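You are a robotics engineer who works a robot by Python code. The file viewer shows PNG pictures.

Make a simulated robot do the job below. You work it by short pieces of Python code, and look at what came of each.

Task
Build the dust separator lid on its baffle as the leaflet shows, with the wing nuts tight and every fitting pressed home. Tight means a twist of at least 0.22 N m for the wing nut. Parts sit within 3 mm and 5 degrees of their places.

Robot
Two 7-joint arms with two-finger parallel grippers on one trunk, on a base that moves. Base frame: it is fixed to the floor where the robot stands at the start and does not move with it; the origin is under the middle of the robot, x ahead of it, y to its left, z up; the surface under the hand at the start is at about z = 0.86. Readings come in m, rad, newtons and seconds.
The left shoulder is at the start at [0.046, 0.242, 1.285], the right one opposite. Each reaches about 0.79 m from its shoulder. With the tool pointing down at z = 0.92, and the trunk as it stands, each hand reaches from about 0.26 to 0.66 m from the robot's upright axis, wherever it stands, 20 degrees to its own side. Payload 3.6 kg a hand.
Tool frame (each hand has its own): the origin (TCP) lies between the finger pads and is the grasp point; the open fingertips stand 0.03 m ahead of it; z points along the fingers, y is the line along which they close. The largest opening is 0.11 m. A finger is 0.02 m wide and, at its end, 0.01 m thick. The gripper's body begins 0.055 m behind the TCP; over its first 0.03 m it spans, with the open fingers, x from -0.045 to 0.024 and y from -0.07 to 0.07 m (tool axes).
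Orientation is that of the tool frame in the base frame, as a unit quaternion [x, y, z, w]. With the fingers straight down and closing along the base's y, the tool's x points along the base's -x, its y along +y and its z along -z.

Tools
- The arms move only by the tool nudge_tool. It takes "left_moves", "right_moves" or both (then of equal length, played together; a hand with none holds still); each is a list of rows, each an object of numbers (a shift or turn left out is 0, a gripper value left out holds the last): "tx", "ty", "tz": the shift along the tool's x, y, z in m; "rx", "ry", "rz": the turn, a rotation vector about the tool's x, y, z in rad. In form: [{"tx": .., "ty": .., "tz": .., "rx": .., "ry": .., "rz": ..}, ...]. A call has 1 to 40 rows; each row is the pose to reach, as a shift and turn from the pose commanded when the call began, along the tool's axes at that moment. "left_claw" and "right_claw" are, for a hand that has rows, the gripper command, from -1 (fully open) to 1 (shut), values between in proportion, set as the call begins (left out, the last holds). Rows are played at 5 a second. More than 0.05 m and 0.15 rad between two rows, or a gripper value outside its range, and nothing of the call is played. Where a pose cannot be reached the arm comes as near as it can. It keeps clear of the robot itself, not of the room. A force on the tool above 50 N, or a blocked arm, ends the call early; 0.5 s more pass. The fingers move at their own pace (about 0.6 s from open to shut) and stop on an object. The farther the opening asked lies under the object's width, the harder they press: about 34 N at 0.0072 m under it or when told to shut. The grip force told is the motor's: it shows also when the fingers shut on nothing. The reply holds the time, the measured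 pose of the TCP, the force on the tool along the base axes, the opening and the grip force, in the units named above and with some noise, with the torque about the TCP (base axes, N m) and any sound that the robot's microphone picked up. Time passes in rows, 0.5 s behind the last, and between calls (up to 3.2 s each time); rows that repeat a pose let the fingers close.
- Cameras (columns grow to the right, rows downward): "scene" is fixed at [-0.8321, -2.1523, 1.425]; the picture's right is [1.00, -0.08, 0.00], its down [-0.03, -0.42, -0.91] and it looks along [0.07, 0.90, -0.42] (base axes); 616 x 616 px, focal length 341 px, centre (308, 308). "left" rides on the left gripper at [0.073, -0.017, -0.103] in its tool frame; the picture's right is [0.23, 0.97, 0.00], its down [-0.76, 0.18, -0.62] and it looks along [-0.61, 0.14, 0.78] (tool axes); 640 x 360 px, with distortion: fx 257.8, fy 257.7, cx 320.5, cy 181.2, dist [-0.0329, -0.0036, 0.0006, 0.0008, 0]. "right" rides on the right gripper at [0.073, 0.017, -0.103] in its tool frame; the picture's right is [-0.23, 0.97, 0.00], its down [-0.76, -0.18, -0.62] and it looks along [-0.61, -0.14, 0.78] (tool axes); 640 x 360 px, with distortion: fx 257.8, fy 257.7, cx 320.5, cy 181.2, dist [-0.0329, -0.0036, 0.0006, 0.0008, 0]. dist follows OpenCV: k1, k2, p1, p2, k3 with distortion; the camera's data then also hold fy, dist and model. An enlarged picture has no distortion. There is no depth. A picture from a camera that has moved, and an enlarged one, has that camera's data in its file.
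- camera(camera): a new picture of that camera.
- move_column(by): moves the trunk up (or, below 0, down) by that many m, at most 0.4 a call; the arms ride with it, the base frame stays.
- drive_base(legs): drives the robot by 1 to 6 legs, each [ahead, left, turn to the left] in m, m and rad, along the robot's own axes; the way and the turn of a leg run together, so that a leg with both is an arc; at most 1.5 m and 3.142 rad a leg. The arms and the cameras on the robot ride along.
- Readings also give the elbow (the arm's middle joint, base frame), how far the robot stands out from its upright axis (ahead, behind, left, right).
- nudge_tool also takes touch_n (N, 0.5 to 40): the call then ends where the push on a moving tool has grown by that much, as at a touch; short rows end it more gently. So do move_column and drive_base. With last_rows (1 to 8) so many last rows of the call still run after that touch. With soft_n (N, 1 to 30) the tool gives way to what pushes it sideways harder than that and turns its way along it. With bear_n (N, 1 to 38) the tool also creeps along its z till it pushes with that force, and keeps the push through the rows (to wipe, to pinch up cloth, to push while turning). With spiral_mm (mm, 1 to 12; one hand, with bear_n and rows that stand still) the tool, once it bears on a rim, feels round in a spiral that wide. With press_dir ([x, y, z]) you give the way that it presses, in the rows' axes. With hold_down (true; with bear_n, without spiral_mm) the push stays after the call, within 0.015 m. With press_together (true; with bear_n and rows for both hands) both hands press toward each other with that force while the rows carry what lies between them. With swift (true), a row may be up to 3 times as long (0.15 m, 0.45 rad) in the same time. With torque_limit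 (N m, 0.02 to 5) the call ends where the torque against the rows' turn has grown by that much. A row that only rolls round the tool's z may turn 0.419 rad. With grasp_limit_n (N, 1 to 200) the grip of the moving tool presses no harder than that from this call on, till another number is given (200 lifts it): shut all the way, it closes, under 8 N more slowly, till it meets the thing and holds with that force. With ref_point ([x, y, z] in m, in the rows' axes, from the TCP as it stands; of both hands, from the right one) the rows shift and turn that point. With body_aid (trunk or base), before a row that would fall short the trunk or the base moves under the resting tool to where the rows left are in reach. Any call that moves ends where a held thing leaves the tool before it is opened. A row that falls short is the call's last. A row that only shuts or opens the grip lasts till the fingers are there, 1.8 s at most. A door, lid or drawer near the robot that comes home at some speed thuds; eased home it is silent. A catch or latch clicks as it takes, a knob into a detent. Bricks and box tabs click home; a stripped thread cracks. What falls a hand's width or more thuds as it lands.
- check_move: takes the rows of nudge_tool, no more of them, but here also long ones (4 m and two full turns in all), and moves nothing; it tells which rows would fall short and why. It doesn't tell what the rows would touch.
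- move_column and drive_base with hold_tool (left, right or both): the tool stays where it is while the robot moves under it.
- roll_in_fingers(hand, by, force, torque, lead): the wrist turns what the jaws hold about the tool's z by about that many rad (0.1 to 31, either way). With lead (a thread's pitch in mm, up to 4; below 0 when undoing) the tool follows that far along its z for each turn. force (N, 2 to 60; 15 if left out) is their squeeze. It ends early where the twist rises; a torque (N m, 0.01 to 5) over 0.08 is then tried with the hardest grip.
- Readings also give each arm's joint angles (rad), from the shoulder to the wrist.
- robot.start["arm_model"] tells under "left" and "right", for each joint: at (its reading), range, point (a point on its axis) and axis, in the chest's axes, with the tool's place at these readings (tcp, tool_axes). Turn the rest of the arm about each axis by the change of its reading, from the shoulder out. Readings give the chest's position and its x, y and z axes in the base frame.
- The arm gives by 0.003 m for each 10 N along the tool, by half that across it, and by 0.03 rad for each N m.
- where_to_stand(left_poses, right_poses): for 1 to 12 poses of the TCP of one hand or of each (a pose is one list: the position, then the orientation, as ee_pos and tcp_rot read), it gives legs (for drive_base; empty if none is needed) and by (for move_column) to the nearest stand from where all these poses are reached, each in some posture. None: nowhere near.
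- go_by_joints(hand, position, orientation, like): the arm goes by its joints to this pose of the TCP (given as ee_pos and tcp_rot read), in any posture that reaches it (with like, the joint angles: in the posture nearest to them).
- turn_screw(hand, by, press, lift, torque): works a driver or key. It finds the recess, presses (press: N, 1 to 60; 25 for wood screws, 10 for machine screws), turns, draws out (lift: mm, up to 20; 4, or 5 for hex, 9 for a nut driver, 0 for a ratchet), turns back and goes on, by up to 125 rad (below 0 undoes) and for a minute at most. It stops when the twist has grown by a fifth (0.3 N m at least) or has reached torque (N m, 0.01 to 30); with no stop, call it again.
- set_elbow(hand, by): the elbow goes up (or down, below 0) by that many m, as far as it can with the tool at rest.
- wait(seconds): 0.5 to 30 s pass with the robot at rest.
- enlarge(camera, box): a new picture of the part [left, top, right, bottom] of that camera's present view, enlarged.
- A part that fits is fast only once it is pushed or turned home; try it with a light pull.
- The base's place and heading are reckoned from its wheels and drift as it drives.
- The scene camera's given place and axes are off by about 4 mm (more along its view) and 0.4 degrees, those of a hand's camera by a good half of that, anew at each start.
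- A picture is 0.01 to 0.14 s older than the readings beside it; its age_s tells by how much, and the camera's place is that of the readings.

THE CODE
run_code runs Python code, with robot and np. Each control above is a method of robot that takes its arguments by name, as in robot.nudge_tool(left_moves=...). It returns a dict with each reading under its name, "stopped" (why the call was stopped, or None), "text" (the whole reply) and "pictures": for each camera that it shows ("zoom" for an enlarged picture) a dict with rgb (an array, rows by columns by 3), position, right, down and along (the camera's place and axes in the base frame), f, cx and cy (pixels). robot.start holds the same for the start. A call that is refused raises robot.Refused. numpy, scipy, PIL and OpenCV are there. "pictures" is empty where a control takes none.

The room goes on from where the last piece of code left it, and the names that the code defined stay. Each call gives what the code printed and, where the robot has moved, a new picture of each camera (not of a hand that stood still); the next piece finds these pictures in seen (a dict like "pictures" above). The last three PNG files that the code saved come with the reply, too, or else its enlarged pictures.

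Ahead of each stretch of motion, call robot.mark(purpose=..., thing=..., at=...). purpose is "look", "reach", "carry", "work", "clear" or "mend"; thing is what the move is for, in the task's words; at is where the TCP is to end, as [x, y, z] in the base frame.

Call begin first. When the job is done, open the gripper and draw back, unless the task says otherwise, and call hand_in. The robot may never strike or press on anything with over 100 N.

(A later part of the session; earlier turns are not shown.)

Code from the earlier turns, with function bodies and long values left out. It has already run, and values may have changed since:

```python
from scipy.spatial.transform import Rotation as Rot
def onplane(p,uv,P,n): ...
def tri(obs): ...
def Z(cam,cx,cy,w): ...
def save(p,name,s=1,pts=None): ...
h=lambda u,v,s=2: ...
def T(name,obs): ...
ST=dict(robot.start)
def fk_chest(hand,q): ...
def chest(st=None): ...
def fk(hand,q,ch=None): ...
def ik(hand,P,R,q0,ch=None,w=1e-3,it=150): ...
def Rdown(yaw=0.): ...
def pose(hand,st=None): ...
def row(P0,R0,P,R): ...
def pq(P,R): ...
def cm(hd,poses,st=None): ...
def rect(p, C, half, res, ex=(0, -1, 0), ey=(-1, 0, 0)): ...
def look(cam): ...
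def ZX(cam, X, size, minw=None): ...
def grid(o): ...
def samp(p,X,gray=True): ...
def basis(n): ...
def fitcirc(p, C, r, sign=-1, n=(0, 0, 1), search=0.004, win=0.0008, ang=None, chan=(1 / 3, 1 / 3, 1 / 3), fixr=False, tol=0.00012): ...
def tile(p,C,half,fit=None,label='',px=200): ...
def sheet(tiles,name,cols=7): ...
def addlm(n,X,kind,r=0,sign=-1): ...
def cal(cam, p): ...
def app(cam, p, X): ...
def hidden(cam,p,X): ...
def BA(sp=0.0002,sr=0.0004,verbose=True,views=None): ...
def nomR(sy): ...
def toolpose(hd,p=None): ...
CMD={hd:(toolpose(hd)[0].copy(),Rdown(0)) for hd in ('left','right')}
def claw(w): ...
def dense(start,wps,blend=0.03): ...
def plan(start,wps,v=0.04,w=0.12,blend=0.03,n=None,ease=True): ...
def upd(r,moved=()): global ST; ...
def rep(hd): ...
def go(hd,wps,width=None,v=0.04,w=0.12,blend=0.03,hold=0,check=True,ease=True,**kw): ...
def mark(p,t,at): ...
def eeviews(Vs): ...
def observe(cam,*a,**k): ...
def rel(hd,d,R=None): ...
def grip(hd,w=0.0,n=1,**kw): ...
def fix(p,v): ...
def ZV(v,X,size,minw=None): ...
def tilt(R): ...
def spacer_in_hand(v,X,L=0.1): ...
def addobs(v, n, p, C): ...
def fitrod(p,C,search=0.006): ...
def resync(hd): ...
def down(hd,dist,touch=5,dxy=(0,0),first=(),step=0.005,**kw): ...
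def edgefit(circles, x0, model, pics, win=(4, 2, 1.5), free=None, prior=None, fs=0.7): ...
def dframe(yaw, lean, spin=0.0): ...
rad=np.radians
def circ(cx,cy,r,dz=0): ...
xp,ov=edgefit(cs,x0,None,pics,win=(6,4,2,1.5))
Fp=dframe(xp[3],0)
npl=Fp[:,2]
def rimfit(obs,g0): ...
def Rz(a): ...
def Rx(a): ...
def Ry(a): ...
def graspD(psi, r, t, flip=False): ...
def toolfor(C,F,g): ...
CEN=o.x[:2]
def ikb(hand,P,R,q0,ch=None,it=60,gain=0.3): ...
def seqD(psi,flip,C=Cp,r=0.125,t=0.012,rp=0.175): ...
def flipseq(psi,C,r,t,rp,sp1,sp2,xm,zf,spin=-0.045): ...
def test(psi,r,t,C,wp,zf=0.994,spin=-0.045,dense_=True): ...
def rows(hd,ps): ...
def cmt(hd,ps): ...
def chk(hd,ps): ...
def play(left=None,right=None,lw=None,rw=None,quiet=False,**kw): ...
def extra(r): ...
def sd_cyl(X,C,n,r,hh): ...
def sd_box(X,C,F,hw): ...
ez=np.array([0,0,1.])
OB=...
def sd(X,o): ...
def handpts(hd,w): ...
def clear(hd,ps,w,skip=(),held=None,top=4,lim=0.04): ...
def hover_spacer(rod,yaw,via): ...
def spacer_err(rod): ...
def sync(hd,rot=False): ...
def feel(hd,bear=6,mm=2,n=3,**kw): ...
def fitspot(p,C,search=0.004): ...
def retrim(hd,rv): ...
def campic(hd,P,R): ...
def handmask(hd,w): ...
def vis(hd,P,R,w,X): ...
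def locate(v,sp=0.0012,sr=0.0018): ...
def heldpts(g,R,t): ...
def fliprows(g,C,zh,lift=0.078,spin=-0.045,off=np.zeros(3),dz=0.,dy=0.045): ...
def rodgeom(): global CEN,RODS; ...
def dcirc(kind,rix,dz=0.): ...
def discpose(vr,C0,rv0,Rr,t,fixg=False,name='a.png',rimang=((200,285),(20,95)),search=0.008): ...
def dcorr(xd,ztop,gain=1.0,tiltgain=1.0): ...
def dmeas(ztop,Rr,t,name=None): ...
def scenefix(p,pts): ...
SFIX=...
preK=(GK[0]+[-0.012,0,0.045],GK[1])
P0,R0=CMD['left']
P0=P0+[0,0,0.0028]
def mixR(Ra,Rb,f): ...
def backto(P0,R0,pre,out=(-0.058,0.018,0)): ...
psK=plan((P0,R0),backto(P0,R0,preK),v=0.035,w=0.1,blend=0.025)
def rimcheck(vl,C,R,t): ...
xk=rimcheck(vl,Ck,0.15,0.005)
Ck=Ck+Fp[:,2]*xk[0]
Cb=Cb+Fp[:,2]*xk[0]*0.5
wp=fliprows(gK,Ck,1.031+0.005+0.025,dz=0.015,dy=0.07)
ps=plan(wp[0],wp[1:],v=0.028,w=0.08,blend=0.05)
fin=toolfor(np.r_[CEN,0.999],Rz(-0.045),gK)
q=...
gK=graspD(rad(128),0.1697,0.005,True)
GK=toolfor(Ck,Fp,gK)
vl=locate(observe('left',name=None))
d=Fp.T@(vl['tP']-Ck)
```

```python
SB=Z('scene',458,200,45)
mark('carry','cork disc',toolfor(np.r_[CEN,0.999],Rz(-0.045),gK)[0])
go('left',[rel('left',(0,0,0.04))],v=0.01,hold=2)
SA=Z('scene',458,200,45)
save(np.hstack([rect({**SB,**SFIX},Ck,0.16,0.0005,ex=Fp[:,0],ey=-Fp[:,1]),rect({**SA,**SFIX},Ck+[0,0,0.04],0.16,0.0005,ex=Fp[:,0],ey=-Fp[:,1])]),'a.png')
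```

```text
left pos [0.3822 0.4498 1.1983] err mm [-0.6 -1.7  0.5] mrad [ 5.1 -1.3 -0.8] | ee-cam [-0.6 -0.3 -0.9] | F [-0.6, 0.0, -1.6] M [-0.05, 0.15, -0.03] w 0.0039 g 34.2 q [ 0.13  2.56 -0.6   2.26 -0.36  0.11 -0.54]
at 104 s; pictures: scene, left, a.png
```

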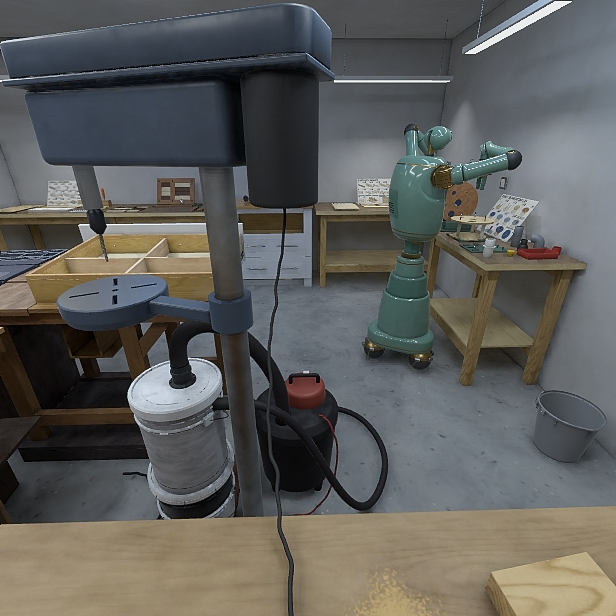

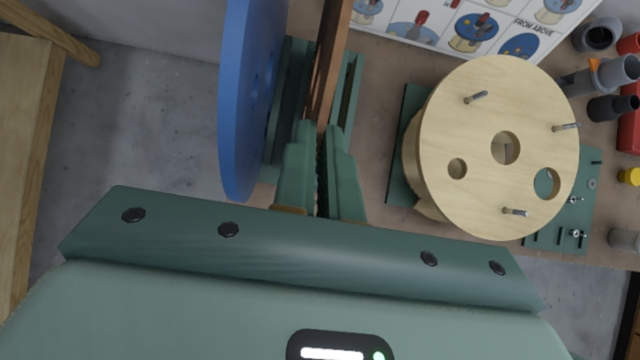

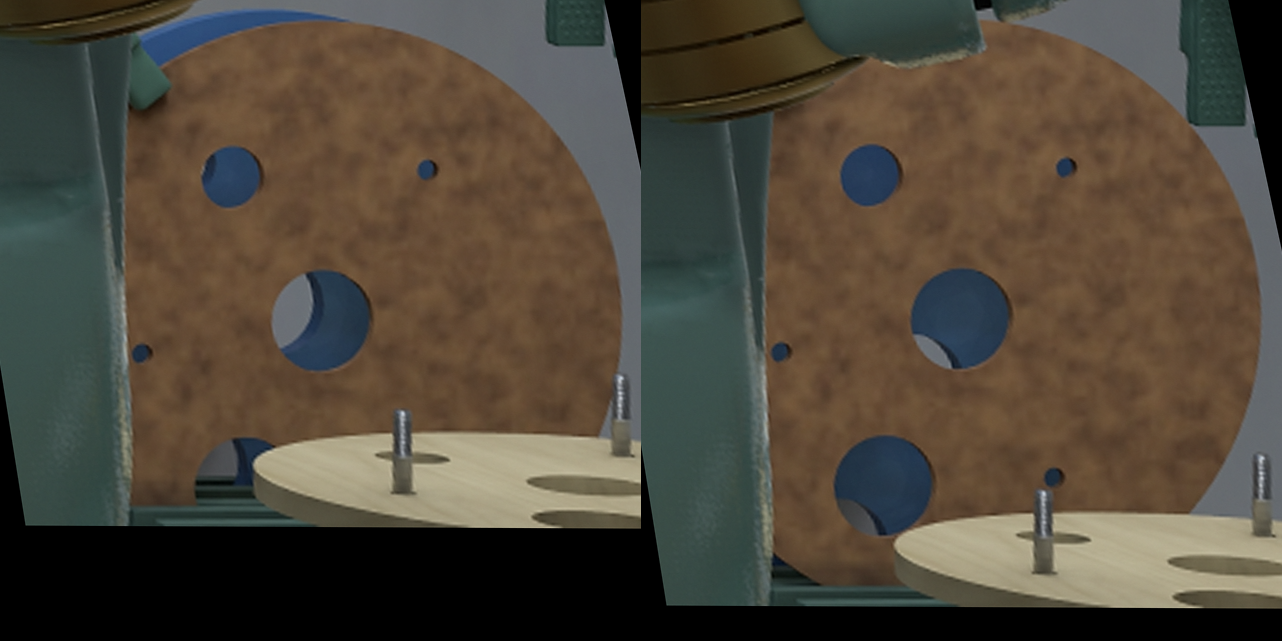

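```python
gK=graspD(rad(128),0.1495,0.005,True); GK2=toolfor(Ck,Fp,gK)
mark('mend','cork disc',GK2[0])
go('left',[(GK[0]+[0,0,0.0003],GK[1])],v=0.012)
grip('left',0.016,quiet=True)
go('left',[GK2],v=0.01,quiet=True)
grip('left',0.0)
vl=locate(observe('left',name=None)); d=Fp.T@(vl['tP']-Ck); print(d,np.hypot(*d[:2]),(1000*Rot.from_matrix(vl['tR']@GK[1].T).as_rotvec()).round(1))
wp=fliprows(gK,Ck,1.031+0.005+0.025,dz=0.015,dy=0.07)
ps=plan(CMD['left'],[wp[0]],v=0.016)[:-1]+plan(wp[0],wp[1:],v=0.028,w=0.08,blend=0.05); ps+=[ps[-1]]*2; print(len(ps))
clear('left',ps[7:],0.005,held=heldpts(gK,0.15,0.005),top=6,lim=0.06); print(cmt('left',ps))
save(rect({**Z('scene',458,200,45),**SFIX},Ck,0.16,0.0005,ex=Fp[:,0],ey=-Fp[:,1]),'a.png')
```

```text
left pos [0.3846 0.4505 1.1581] err mm [ 1.8 -1.  -0.1] mrad [ 1.9 -0.3 -0.5] | ee-cam [-1.4 -1.2  1.3] | F [-0.1, 0.3, -1.6] M [-0.05, 0.15, -0.02] w 0.0039 g 33.7 q [ 0.02  2.5  -0.61  2.27 -0.35 -0.04 -0.52]
left pos [0.3959 0.4502 1.1433] err mm [ 0.6 -0.7  1.4] mrad [ 2.9 -0.8 -0.3] | ee-cam [-0.4 -1.6 -1.1] | F [0.4, -0.5, 1.7] M [0.03, -0.03, -0.02] w 0.0043 g 34.5 q [-0.07  2.47 -0.56  2.24 -0.33 -0.09 -0.5 ]
view 36 left ['W3', 'N3', 'A', 'B', 'C', 'P2', 'P3', 'P5', 'P6']
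[-0.0916  0.1187 -0.0013] 0.14991176476697748 [ 3.2 -0.6 -0.1]
31
clearance [('rodC', 'held', 25, 21), ('rodA', 'held', 25, 21), ('rodB', 'held', 25, 21), ('rack', 'held', 38, 0), ('ply', 'finger', 49, 21), ('ply', 'held', 50, 4)]
every row is in reach
at 108 s; pictures: scene, left, a.png
```

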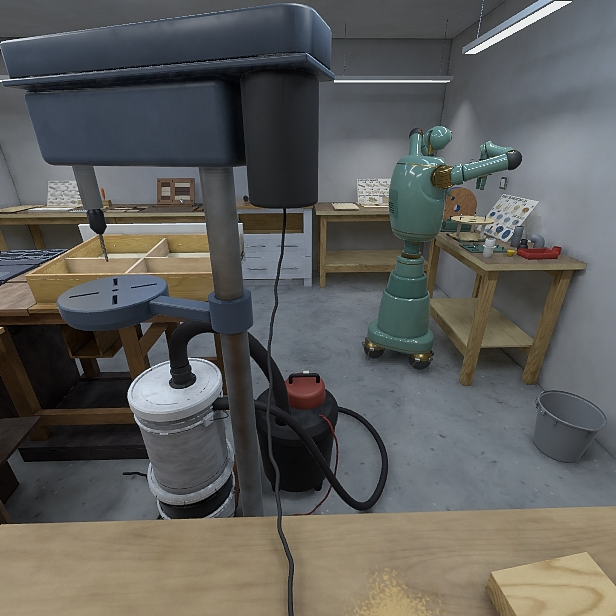

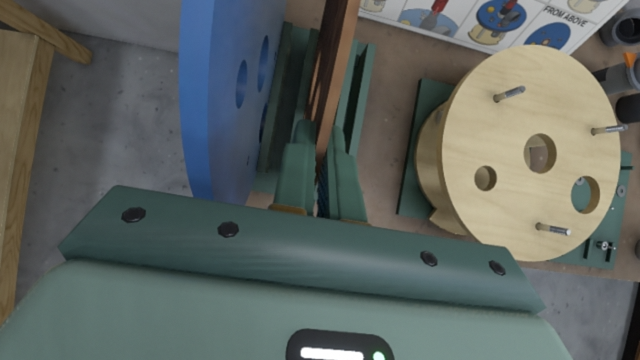

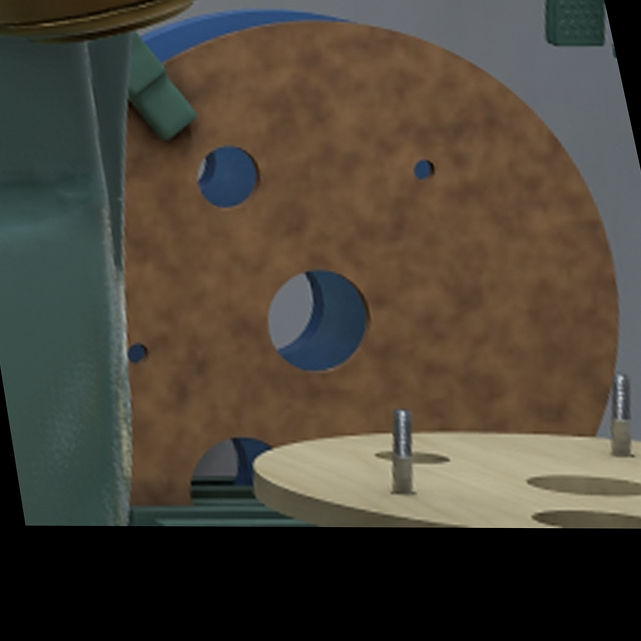

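```python
mark('carry','cork disc',toolfor(np.r_[CEN,1.013],Rz(-0.045),gK)[0])
play(left=ps); print(ST['left_elbow'])
vr=locate(observe('right',name=None,skip=('A','B','C','P3')))
xd,E=discpose(vr,np.r_[CEN,1.06],np.array([0.005,0.005,-0.02]),0.15,0.005,fixg=True,search=0.009)
```

```text
left pos [0.3731 0.2764 1.0588] err mm [-0.9  0.2  0.3] mrad [5.2 1.8 4.4] | ee-cam [ 2.5 -0.2 -0.9] | F [0.9, -0.4, -1.0] M [0.2, 0.16, 0.01] w 0.0043 g 33.8 q [ 0.83  1.49 -1.58  2.02  0.48  0.83 -1.5 ]
[0.0828, 0.5487, 1.252]
view 37 right ['W1', 'W2', 'W3', 'N1', 'N2', 'N3', 'P1', 'P2', 'P5', 'P6', 'P7', 'P8']
n 294 inl 1.0 med 0.03
centre [0.4579 0.1516 1.0602] rot mrad [ 9.2  3.1 -1.7] radii [  5.17  25.59  15.64  25.58 149.89] [-0.042   0.074  -0.0423 -0.0817]
hole bottoms minus rod tips mm
 [[-2.79 -2.51 24.38]
 [-2.91 -2.73 23.16]
 [-2.65 -2.76 24.64]]
at 114 s; pictures: scene, left, a.png
```

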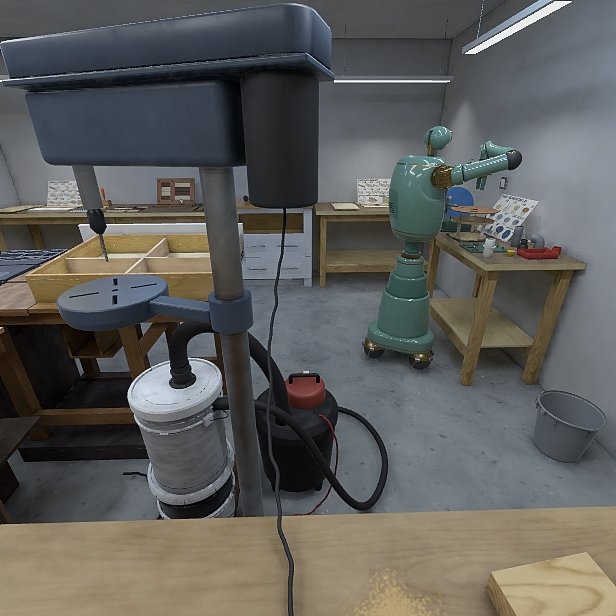

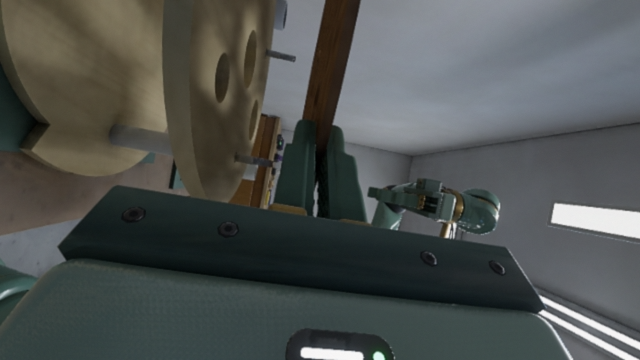

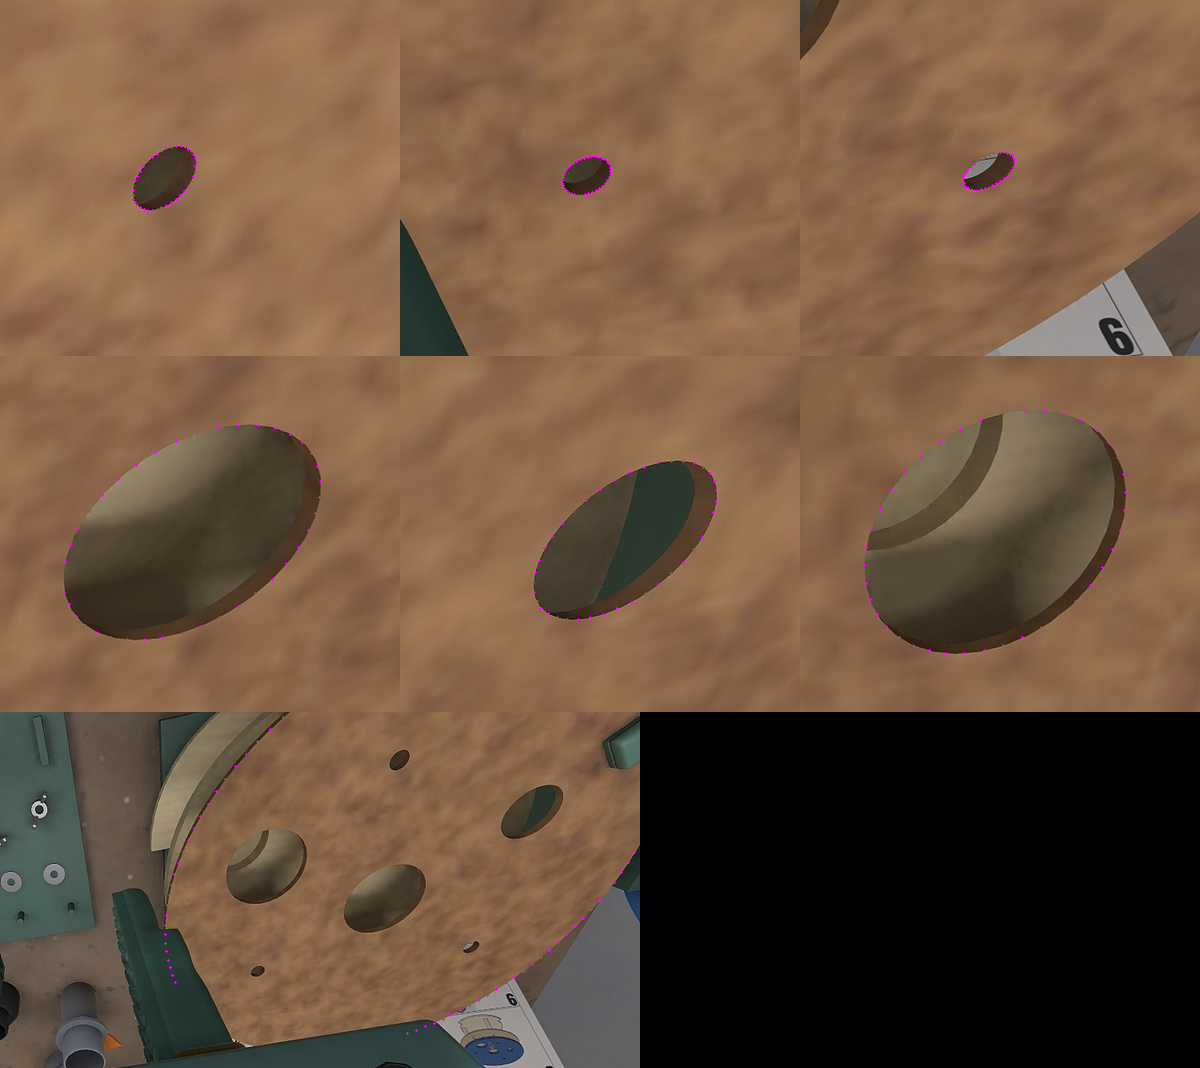

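```python
go('left',[dcorr(xd,1.031+0.005+0.0035)],v=0.006,hold=2)
xd,E=dmeas(1.0395,0.15,0.005,'a.png')
```

```text
left pos [0.3778 0.2771 1.0368] err mm [ 1.2 -1.6  0.4] mrad [ 2.3 -0.3  0.8] | ee-cam [-0.7 -0.7  0.1] | F [0.9, -0.2, -0.7] M [0.21, 0.14, 0.0] w 0.0043 g 34.1 q [ 0.8   1.43 -1.59  1.94  0.47  0.89 -1.54]
view 38 right ['W1', 'W2', 'W3', 'N1', 'N2', 'N3', 'P1', 'P2', 'P5', 'P6', 'P7', 'P8']
n 304 inl 1.0 med 0.02
centre [0.4615 0.1526 1.04  ] rot mrad [-3.3 -2.  -3. ] radii [  5.17  25.58  15.63  25.57 149.79] [-0.042   0.0739 -0.0423 -0.0817]
hole bottoms minus rod tips mm
 [[ 0.85 -1.45  3.9 ]
 [ 0.65 -1.85  4.24]
 [ 1.1  -1.89  3.85]]
at 116 s; pictures: scene, left, a.png
```

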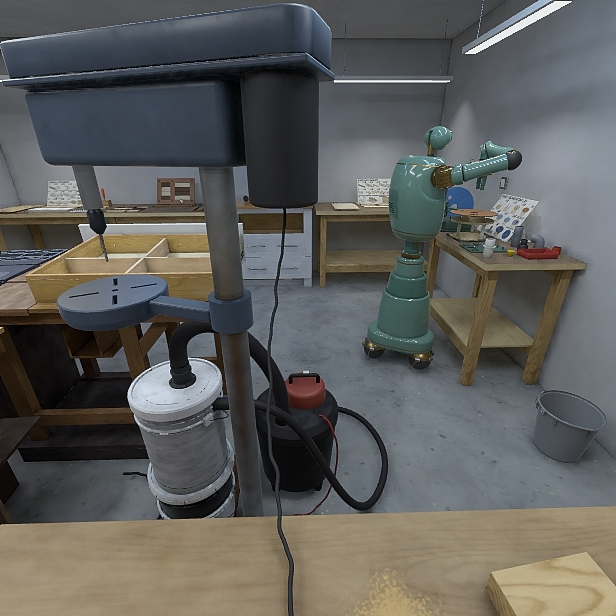

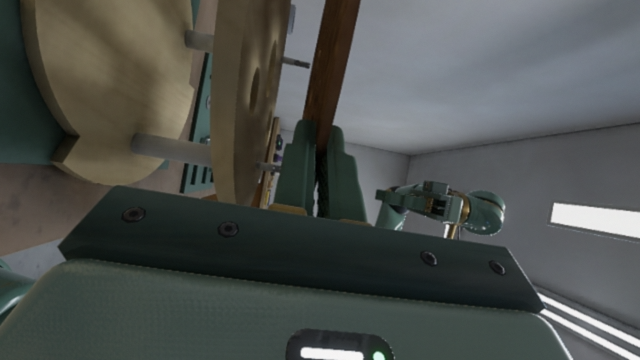

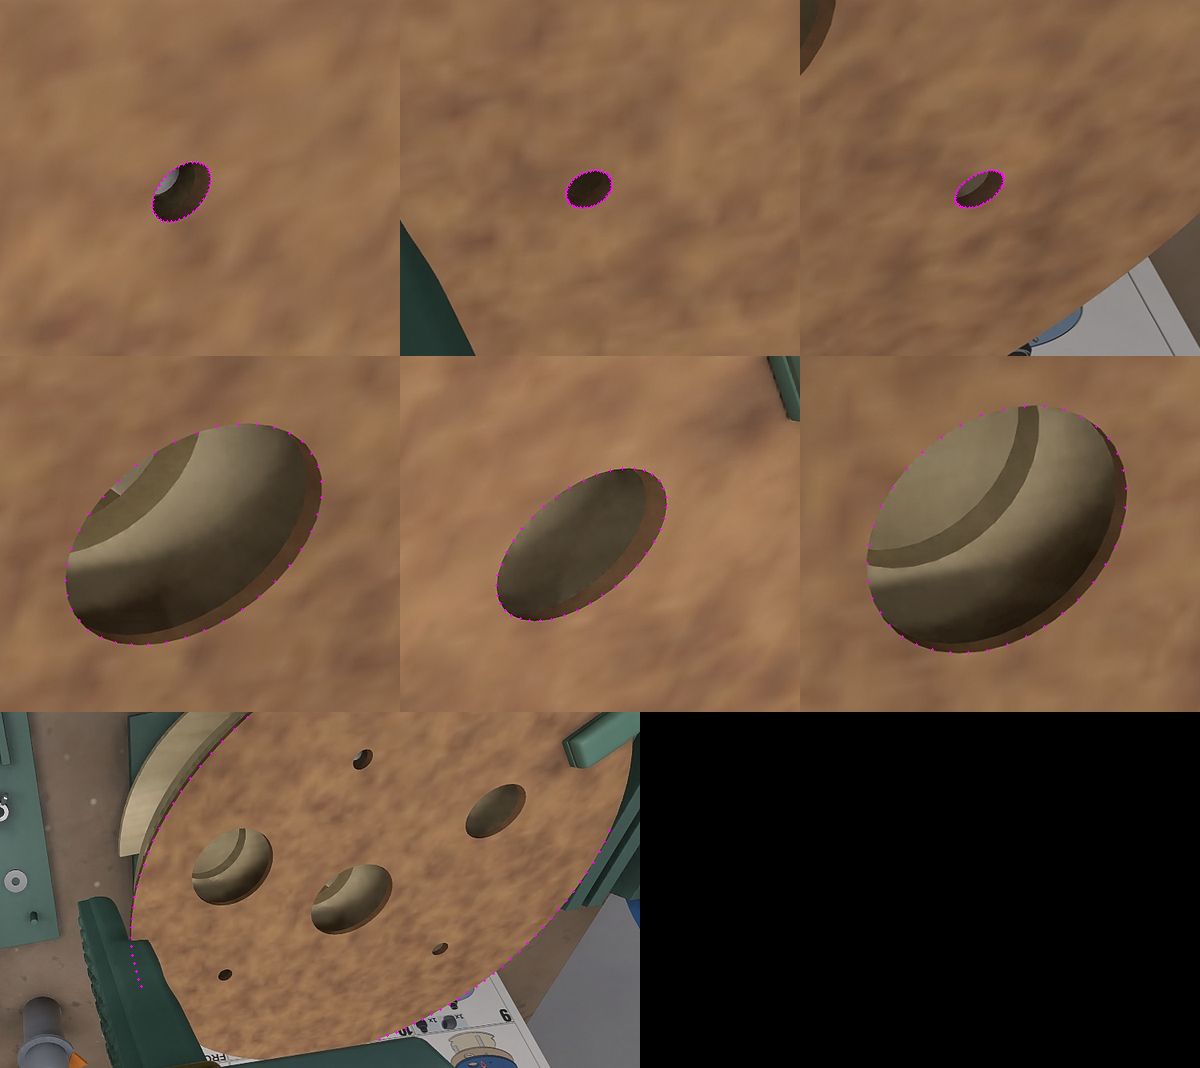

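```python
r=down('left',0.017,touch=3.5,dxy=(-0.0005,0.0009),first=(0.001,0.002,0.004,0.006),step=0.003)
xd,E=dmeas(CMD['left'][0][2]+0.003,0.15,0.005,'a.png')
```

```text
left pos [0.3781 0.2804 1.02  ] err mm [2.  0.8 0.6] mrad [ 2.5  0.  -2.5] | ee-cam [-0.9 -1.8 -1.1] | F [0.3, -0.4, -1.6] M [0.18, 0.13, 0.03] w 0.0043 g 33.7 q [ 0.77  1.39 -1.6   1.88  0.46  0.93 -1.57]
view 39 right ['W1', 'W2', 'W3', 'N1', 'N2', 'N3', 'P1', 'P2', 'P5', 'P6', 'P7', 'P8']
n 274 inl 0.98 med 0.06
centre [0.4617 0.1543 1.0227] rot mrad [-3.7 -0.8 -2.3] radii [  5.19  25.59  15.63  25.58 149.87] [-0.042   0.0739 -0.0424 -0.0817]
hole bottoms minus rod tips mm
 [[  1.     0.22 -13.31]
 [  0.84  -0.09 -13.11]
 [  1.2   -0.13 -13.57]]
at 118 s; pictures: scene, left, a.png
```

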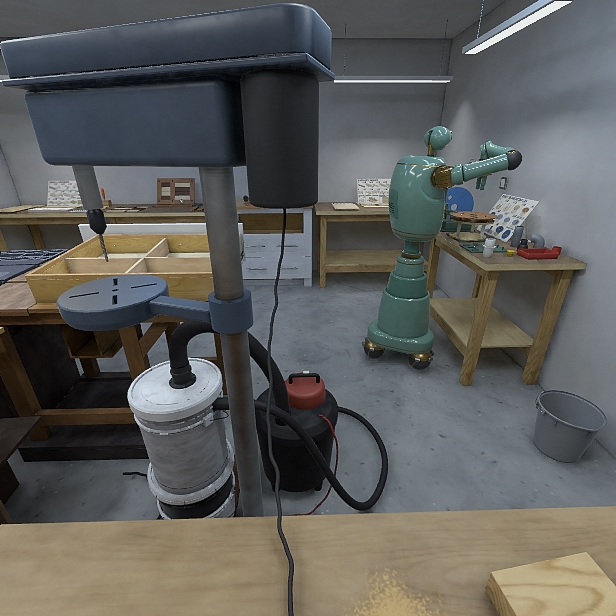

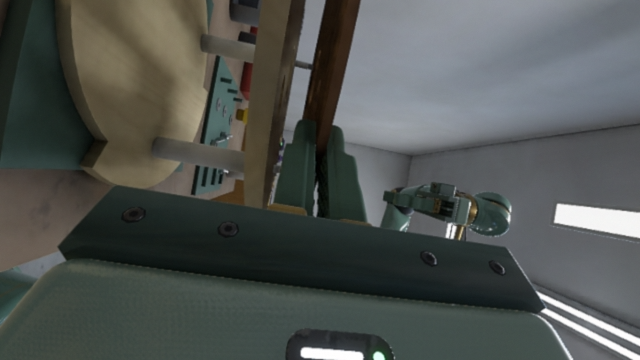

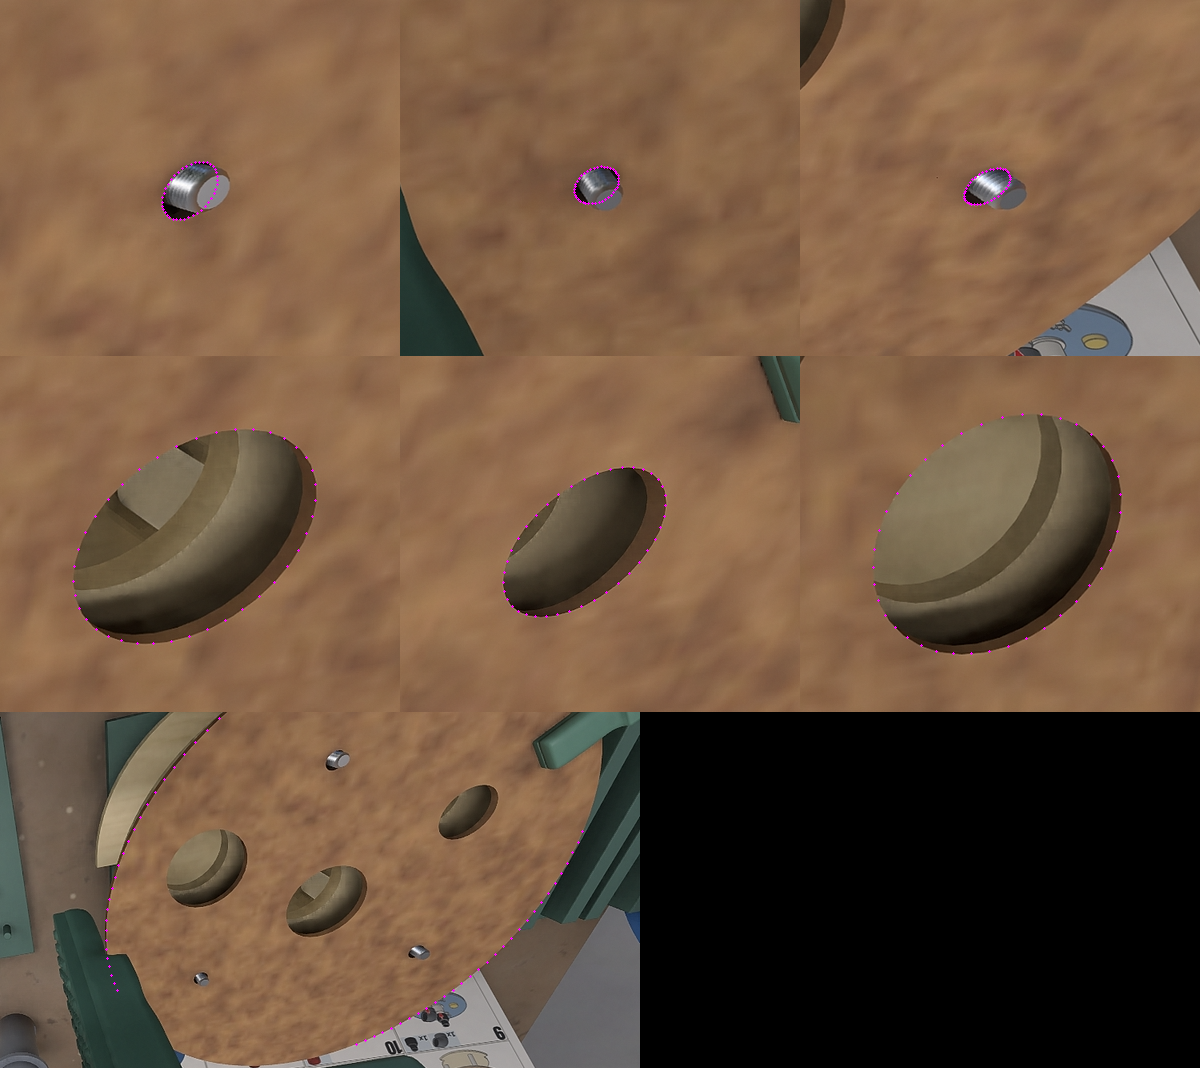

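```python
def lower_tilt(dz,ang,dxy,n=6,touch=3.5):
    P,R=CMD['left']; a=np.cross(ez,R[:,2]); a/=np.linalg.norm(a)
    ps=[(P+[dxy[0],dxy[1],-dz*f],Rot.from_rotvec(a*ang*f).as_matrix()@R) for f in np.linspace(0,1,n+1)[1:]]
    r=play(left=ps,touch_n=touch,quiet=True)
    if r['stopped']: sync('left',True)
    rep('left'); return r,a
r,ax=lower_tilt(0.0074,0.054,(-0.0007,0.0),n=8)
vr=locate(observe('right',name=None,skip=('A','B','C','P3')))
xd,E=discpose(vr,np.r_[CEN,1.007],ax*0.05,0.15,0.005,fixg=True,search=0.004,name=None)
save(rect({**Z('scene',458,200,45),**SFIX},Cb,0.16,0.0005,ex=Fp[:,0],ey=-Fp[:,1]),'a.png')
save(Z('left',280,140,160),'b.png',1.5)
```

```text
left pos [0.3774 0.2799 1.0116] err mm [ 2.   0.3 -0.4] mrad [-5.2  1.9 -0. ] | ee-cam [ 0.4 -1.8  0.7] | F [-0.5, -0.4, -1.7] M [0.21, 0.12, 0.0] w 0.0043 g 33.4 q [ 0.78  1.4  -1.6   1.89  0.46  0.86 -1.53]
view 40 right ['W1', 'W2', 'W3', 'N1', 'N2', 'N3', 'P1', 'P2', 'P5', 'P6', 'P7', 'P8']
n 282 inl 0.97 med 0.06
centre [0.4614 0.1536 1.0083] rot mrad [33.9 31.3 -2. ] radii [  5.2   25.6   15.62  25.6  149.79] [-0.042   0.0738 -0.0423 -0.0817]
hole bottoms minus rod tips mm
 [[  0.6   -0.4  -25.25]
 [  0.36  -0.55 -31.95]
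 [  0.75  -0.66 -27.03]]
at 120 s; pictures: scene, left, a.png, b.png
```

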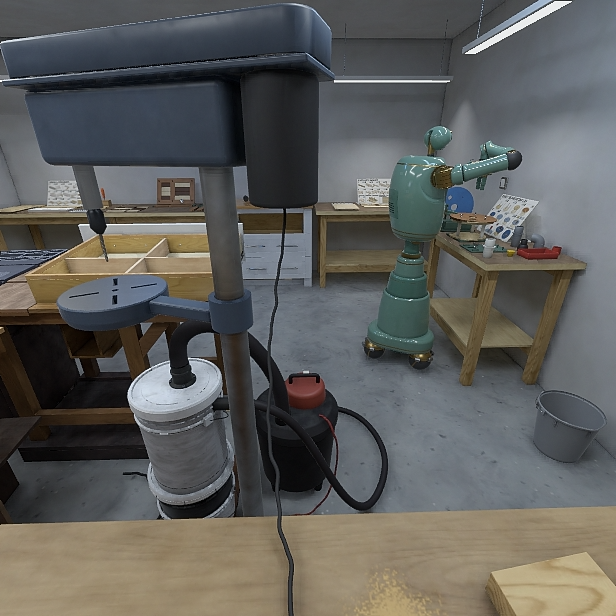

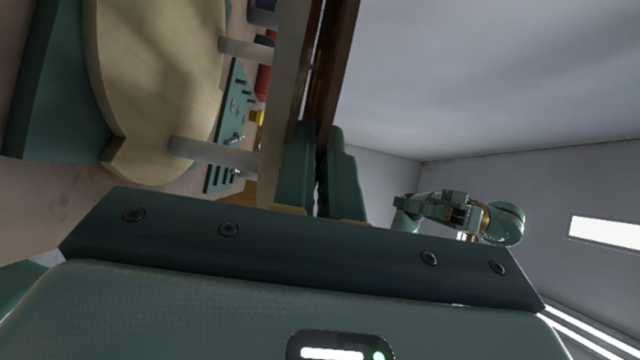

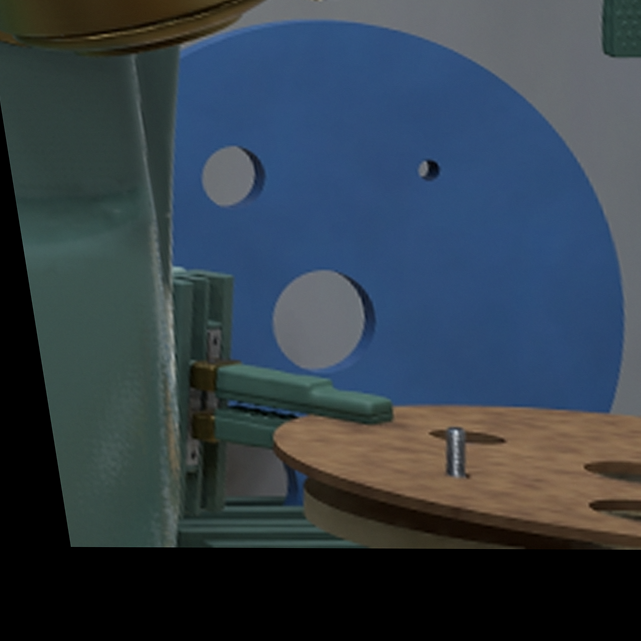

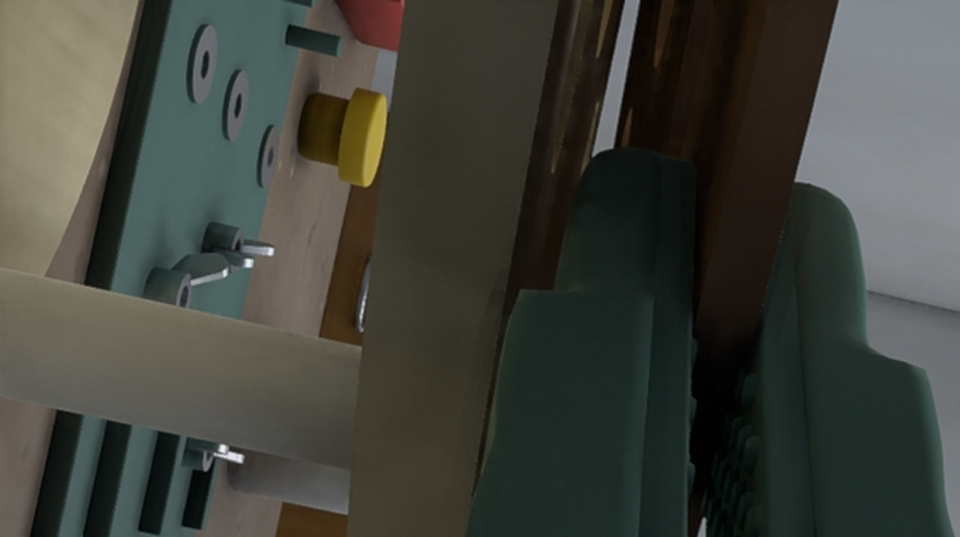

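```python
gB=graspD(rad(104),0.128,0.012,True); GB=toolfor(Cb,Fp,gB); preB=(GB[0]+[-0.008,0,0.066],GB[1])
P0,R0=CMD['left']; u=-R0[:,2].copy(); u[2]=0; u/=np.linalg.norm(u)
P1=P0+u*0.038
wB=[(P1+[0,0,0.06],mixR(R0,GB[1],0.1)),(np.array([0.39,0.38,1.2]),mixR(R0,GB[1],0.55)),(preB[0]+[-0.008,-0.03,0.03],mixR(R0,GB[1],0.93)),preB]
psB=plan((P1,R0),wB,v=0.035,w=0.1,blend=0.03); print(len(psB))
OB['cork']=('c',np.r_[CEN,0.9965],ez,0.15,0.0025)
clear('left',psB,0.036,top=6)
wp=fliprows(gB,Cb,1.031+0.012+0.025,dz=0.012,dy=0.1)
ps=plan(wp[0],wp[1:],v=0.028,w=0.08,blend=0.05); print(len(ps))
clear('left',ps,0.012,held=heldpts(gB,0.15,0.012),top=6,lim=0.06,skip=('blue',))
fin=toolfor(np.r_[CEN,1.022],Rz(-0.045),gB)
clear('left',[fin,(fin[0]+[-0.015,0.06,-0.012],fin[1])],0.02,top=6,lim=0.06,skip=('blue','cork','ply'))
print(cmt('left',[(P1,R0)]+psB[1::2]+[preB,GB,wp[0]]+ps+[fin,(fin[0]+[-0.015,0.06,-0.012],fin[1])]))
```

```text
18
clearance [('cork', 'finger', 11, 0), ('blue', 'finger', 18, 17), ('blue', 'camera', 19, 4), ('ply', 'finger', 25, 0)]
23
clearance [('rodC', 'held', 25, 22), ('rodA', 'held', 25, 22), ('rodB', 'held', 25, 22), ('rack', 'held', 26, 0), ('cork', 'body', 33, 21), ('cork', 'finger', 41, 22)]
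clearance [('rack', 'body', 4, 1), ('rack', 'wrist', 17, 1), ('rack', 'flange', 29, 1), ('rack', 'camera', 32, 1), ('rack', 'finger', 48, 1)]
every row is in reach
at 120 s; pictures: scene
```

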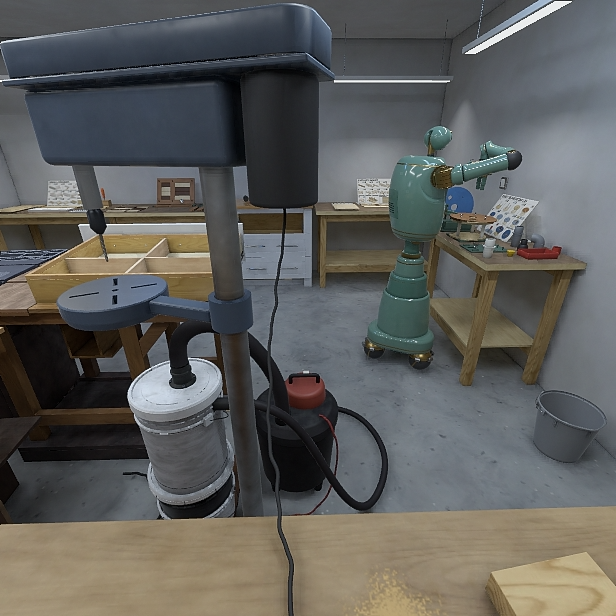

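```python
mark('clear','cork disc',P1)
grip('left',0.010,n=2)
go('left',[(P1,R0)],v=0.005)
xd,E=dmeas(0.999,0.15,0.005,'a.png')
```

```text
left pos [0.3776 0.279  1.0122] err mm [ 2.2 -0.6  0.2] mrad [5.6 1.4 1.6] | ee-cam [ 0.2 -0.5  0.2] | F [-0.3, -0.8, -0.7] M [-0.03, 0.02, 0.03] w 0.0102 g 0.4 q [ 0.78  1.4  -1.6   1.9   0.46  0.85 -1.53]
left pos [0.3527 0.3117 1.0136] err mm [-0.6  1.2  1.6] mrad [ 4.7  1.6 -1.5] | ee-cam [ 1.3 -3.1 -0.3] | F [-0.6, -0.1, -0.4] M [0.01, 0.0, 0.05] w 0.0101 g 0.1 q [ 0.74  1.48 -1.61  1.88  0.38  0.98 -1.54]
view 41 right ['W1', 'W2', 'W3', 'N1', 'N2', 'N3', 'P1', 'P2', 'P5', 'P6', 'P7', 'P8']
n 282 inl 0.97 med 0.23
centre [0.4595 0.1552 0.9991] rot mrad [ 0.4 -2.2 -0.8] radii [  5.24  25.59  15.64  25.61 149.86] [-0.0421  0.0739 -0.0423 -0.0817]
hole bottoms minus rod tips mm
 [[ -1.16   0.9  -37.07]
 [ -1.21   0.8  -36.97]
 [ -1.09   0.79 -36.79]]
at 123 s; pictures: scene, left, a.png
```

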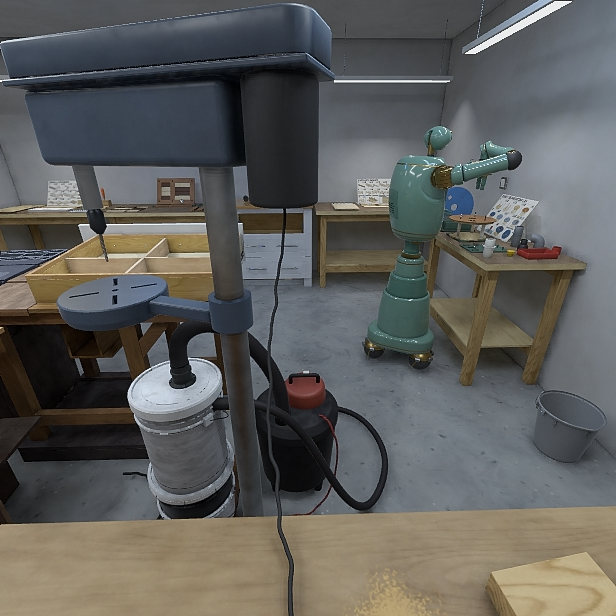

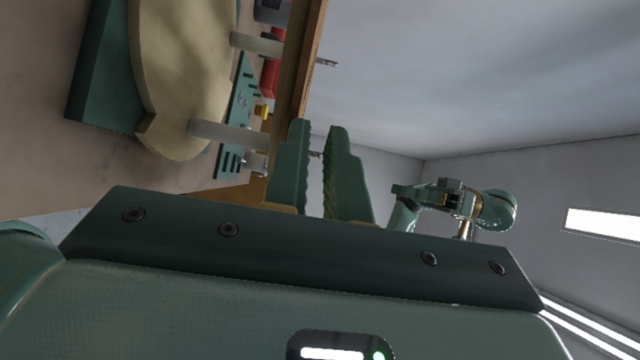

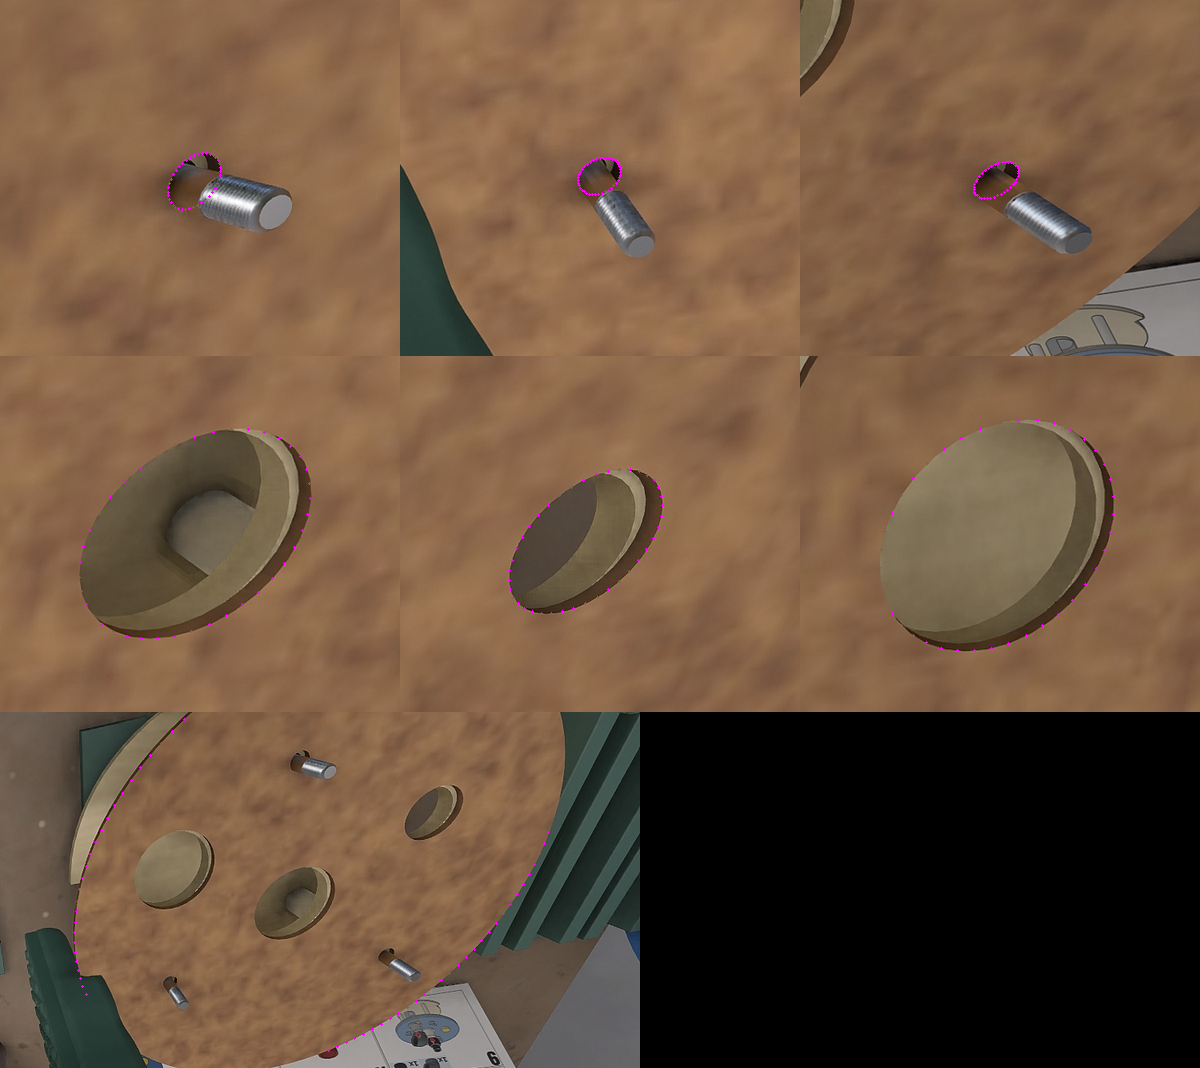

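```python
mark('reach','blue lid disc',GB[0])
play(left=psB+[psB[-1]],lw=0.036); print(ST['left_elbow'])
vl=locate(observe('left',name=None)); print(vl['tP'],preB[0],(1000*Rot.from_matrix(vl['tR']@GB[1].T).as_rotvec()).round(1))
def rimcheck(vl,C,R,t,a0=55,a1=100):
    def cf(back):
        def f(x):
            F=dframe(x[1],x[2]); return C+Fp[:,2]*x[0]-F[:,2]*(x[3] if back else 0),F[:,0],F[:,1],R
        return f
    pics=[ZV(vl,C+Fp@np.array([R*np.cos(a),R*np.sin(a),0]),0.06) for a in rad([a1-5,(a0+a1)/2])]
    pics=[p for p in pics if p is not None]; aa=rad(np.linspace(a0,a1,40))
    x,ov=edgefit([(cf(0),aa,list(range(len(pics)))),(cf(1),aa,list(range(len(pics))))],[0,xp[3],0,t],None,pics,win=(16,6,2),prior=np.array([0.004,0.01,0.002,0.0005]))
    save(pics[0],'a.png',1.5,ov[0]); print('shift along normal, yaw, lean, thickness',x); return x
xb=rimcheck(vl,Cb,0.15,0.012)
```

```text
left pos [0.451  0.5064 1.2152] err mm [ 0.2 -2.   0.9] mrad [-1.2  3.9 -0.7] | ee-cam [ 2.4  0.1 -1. ] | F [-0.1, -0.3, 0.2] M [-0.01, -0.03, 0.0] w 0.0359 g 0.0 q [-0.22  2.2   0.03  1.59 -1.3   1.25 -0.35]
[0.1269, 0.4935, 1.4618]
view 42 left ['W3', 'N1', 'N3', 'A', 'B', 'C', 'P3', 'P5', 'P6']
[0.452  0.5069 1.214 ] [0.4507 0.5084 1.2143] [-0.8  2.3 -0.3]
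n 76 inl 1.0 med 0.0
shift along normal, yaw, lean, thickness [ 0.002  -0.0391  0.0001  0.0119]
at 127 s; pictures: scene, left, a.png
```

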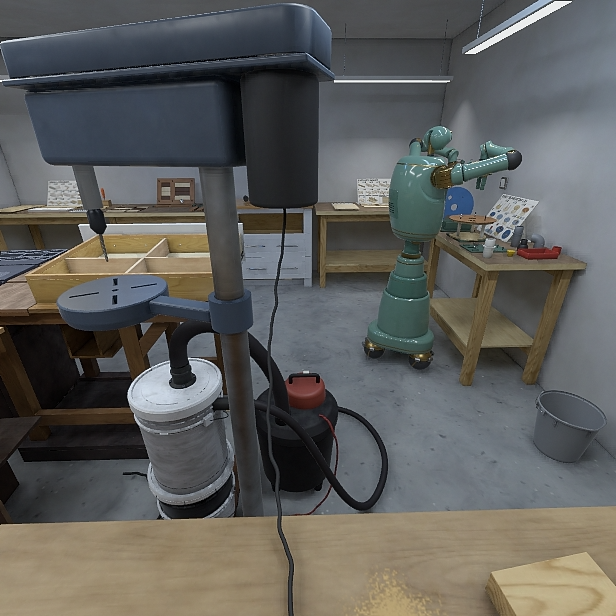

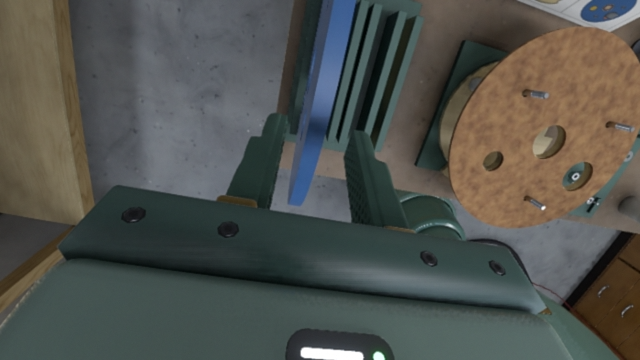

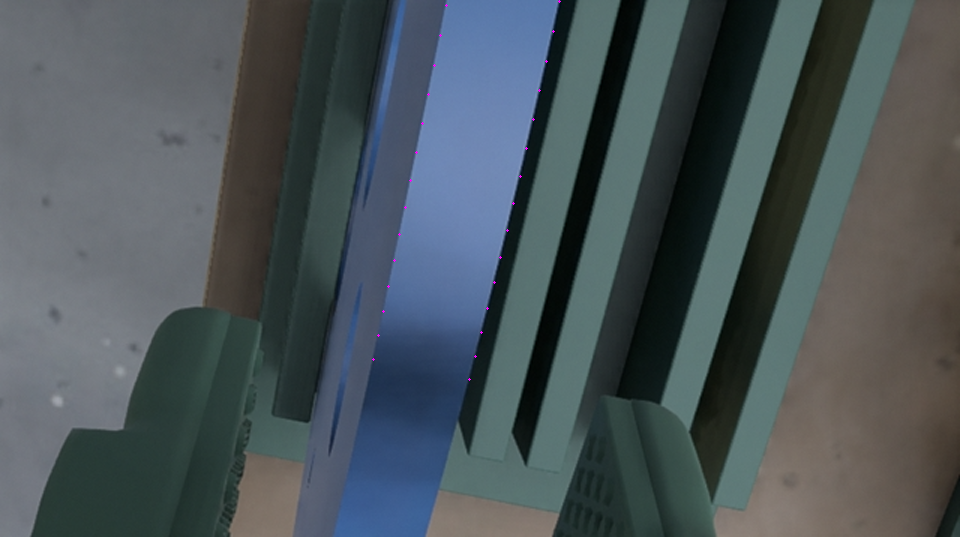

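```python
Cb=Cb+Fp[:,2]*xb[0]; GB=toolfor(Cb,Fp,gB)
CMD['left']=(CMD['left'][0]+[0.001,-0.0007,0],CMD['left'][1])
mark('reach','blue lid disc',GB[0])
go('left',[GB],v=0.018,quiet=True)
grip('left',0.0)
OB.pop('blue')
mark('carry','blue lid disc',toolfor(np.r_[CEN,1.03],Rz(-0.045),gB)[0])
if 0.01<ST['left_width']<0.0135:
    go('left',[rel('left',(0,0,0.078))],v=0.014,hold=1)
    wp=fliprows(gB,Cb,1.031+0.012+0.025,dz=0.012,dy=0.1)
    ps=plan(CMD['left'],wp[1:],v=0.026,w=0.075,blend=0.05); ps+=[ps[-1]]*2; print(len(ps))
    clear('left',ps,0.012,held=heldpts(gB,0.15,0.012),top=6,lim=0.06); print(cmt('left',ps))
save(rect({**Z('scene',458,195,50),**SFIX},Cb+[0,0,0.078],0.16,0.0005,ex=Fp[:,0],ey=-Fp[:,1]),'a.png')
```

```text
left pos [0.4577 0.505  1.1485] err mm [-1.  -1.3  0.2] mrad [0.3 4.6 1.3] | ee-cam [ 0.7 -1.  -0.9] | F [-1.2, 1.0, 0.8] M [0.05, -0.02, 0.03] w 0.0116 g 33.6 q [-0.36  2.14  0.05  1.63 -1.33  1.08 -0.24]
left pos [0.458  0.5055 1.2262] err mm [-0.6 -0.8 -0.2] mrad [-3.3  6.6 -0.4] | ee-cam [ 0.1 -0.1  2.1] | F [-0.8, -0.5, -5.0] M [0.01, 0.17, 0.01] w 0.0117 g 34.3 q [-0.23  2.22  0.05  1.55 -1.27  1.28 -0.38]
27
clearance [('rodC', 'held', 25, 24), ('rodA', 'held', 25, 24), ('rodB', 'held', 25, 24), ('rack', 'held', 26, 0), ('cork', 'body', 33, 23), ('cork', 'finger', 41, 24)]
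left hand would fall short: row 24, 25, 26, 27 (row 24: joint 1 at its end (1 is at the shoulder); short by 0.006 m and 0.0 rad; another posture of the arm reaches the last pose; with body_aid the robot looks for a place from which the rows are in reach)
at 132 s; pictures: scene, left, a.png
```

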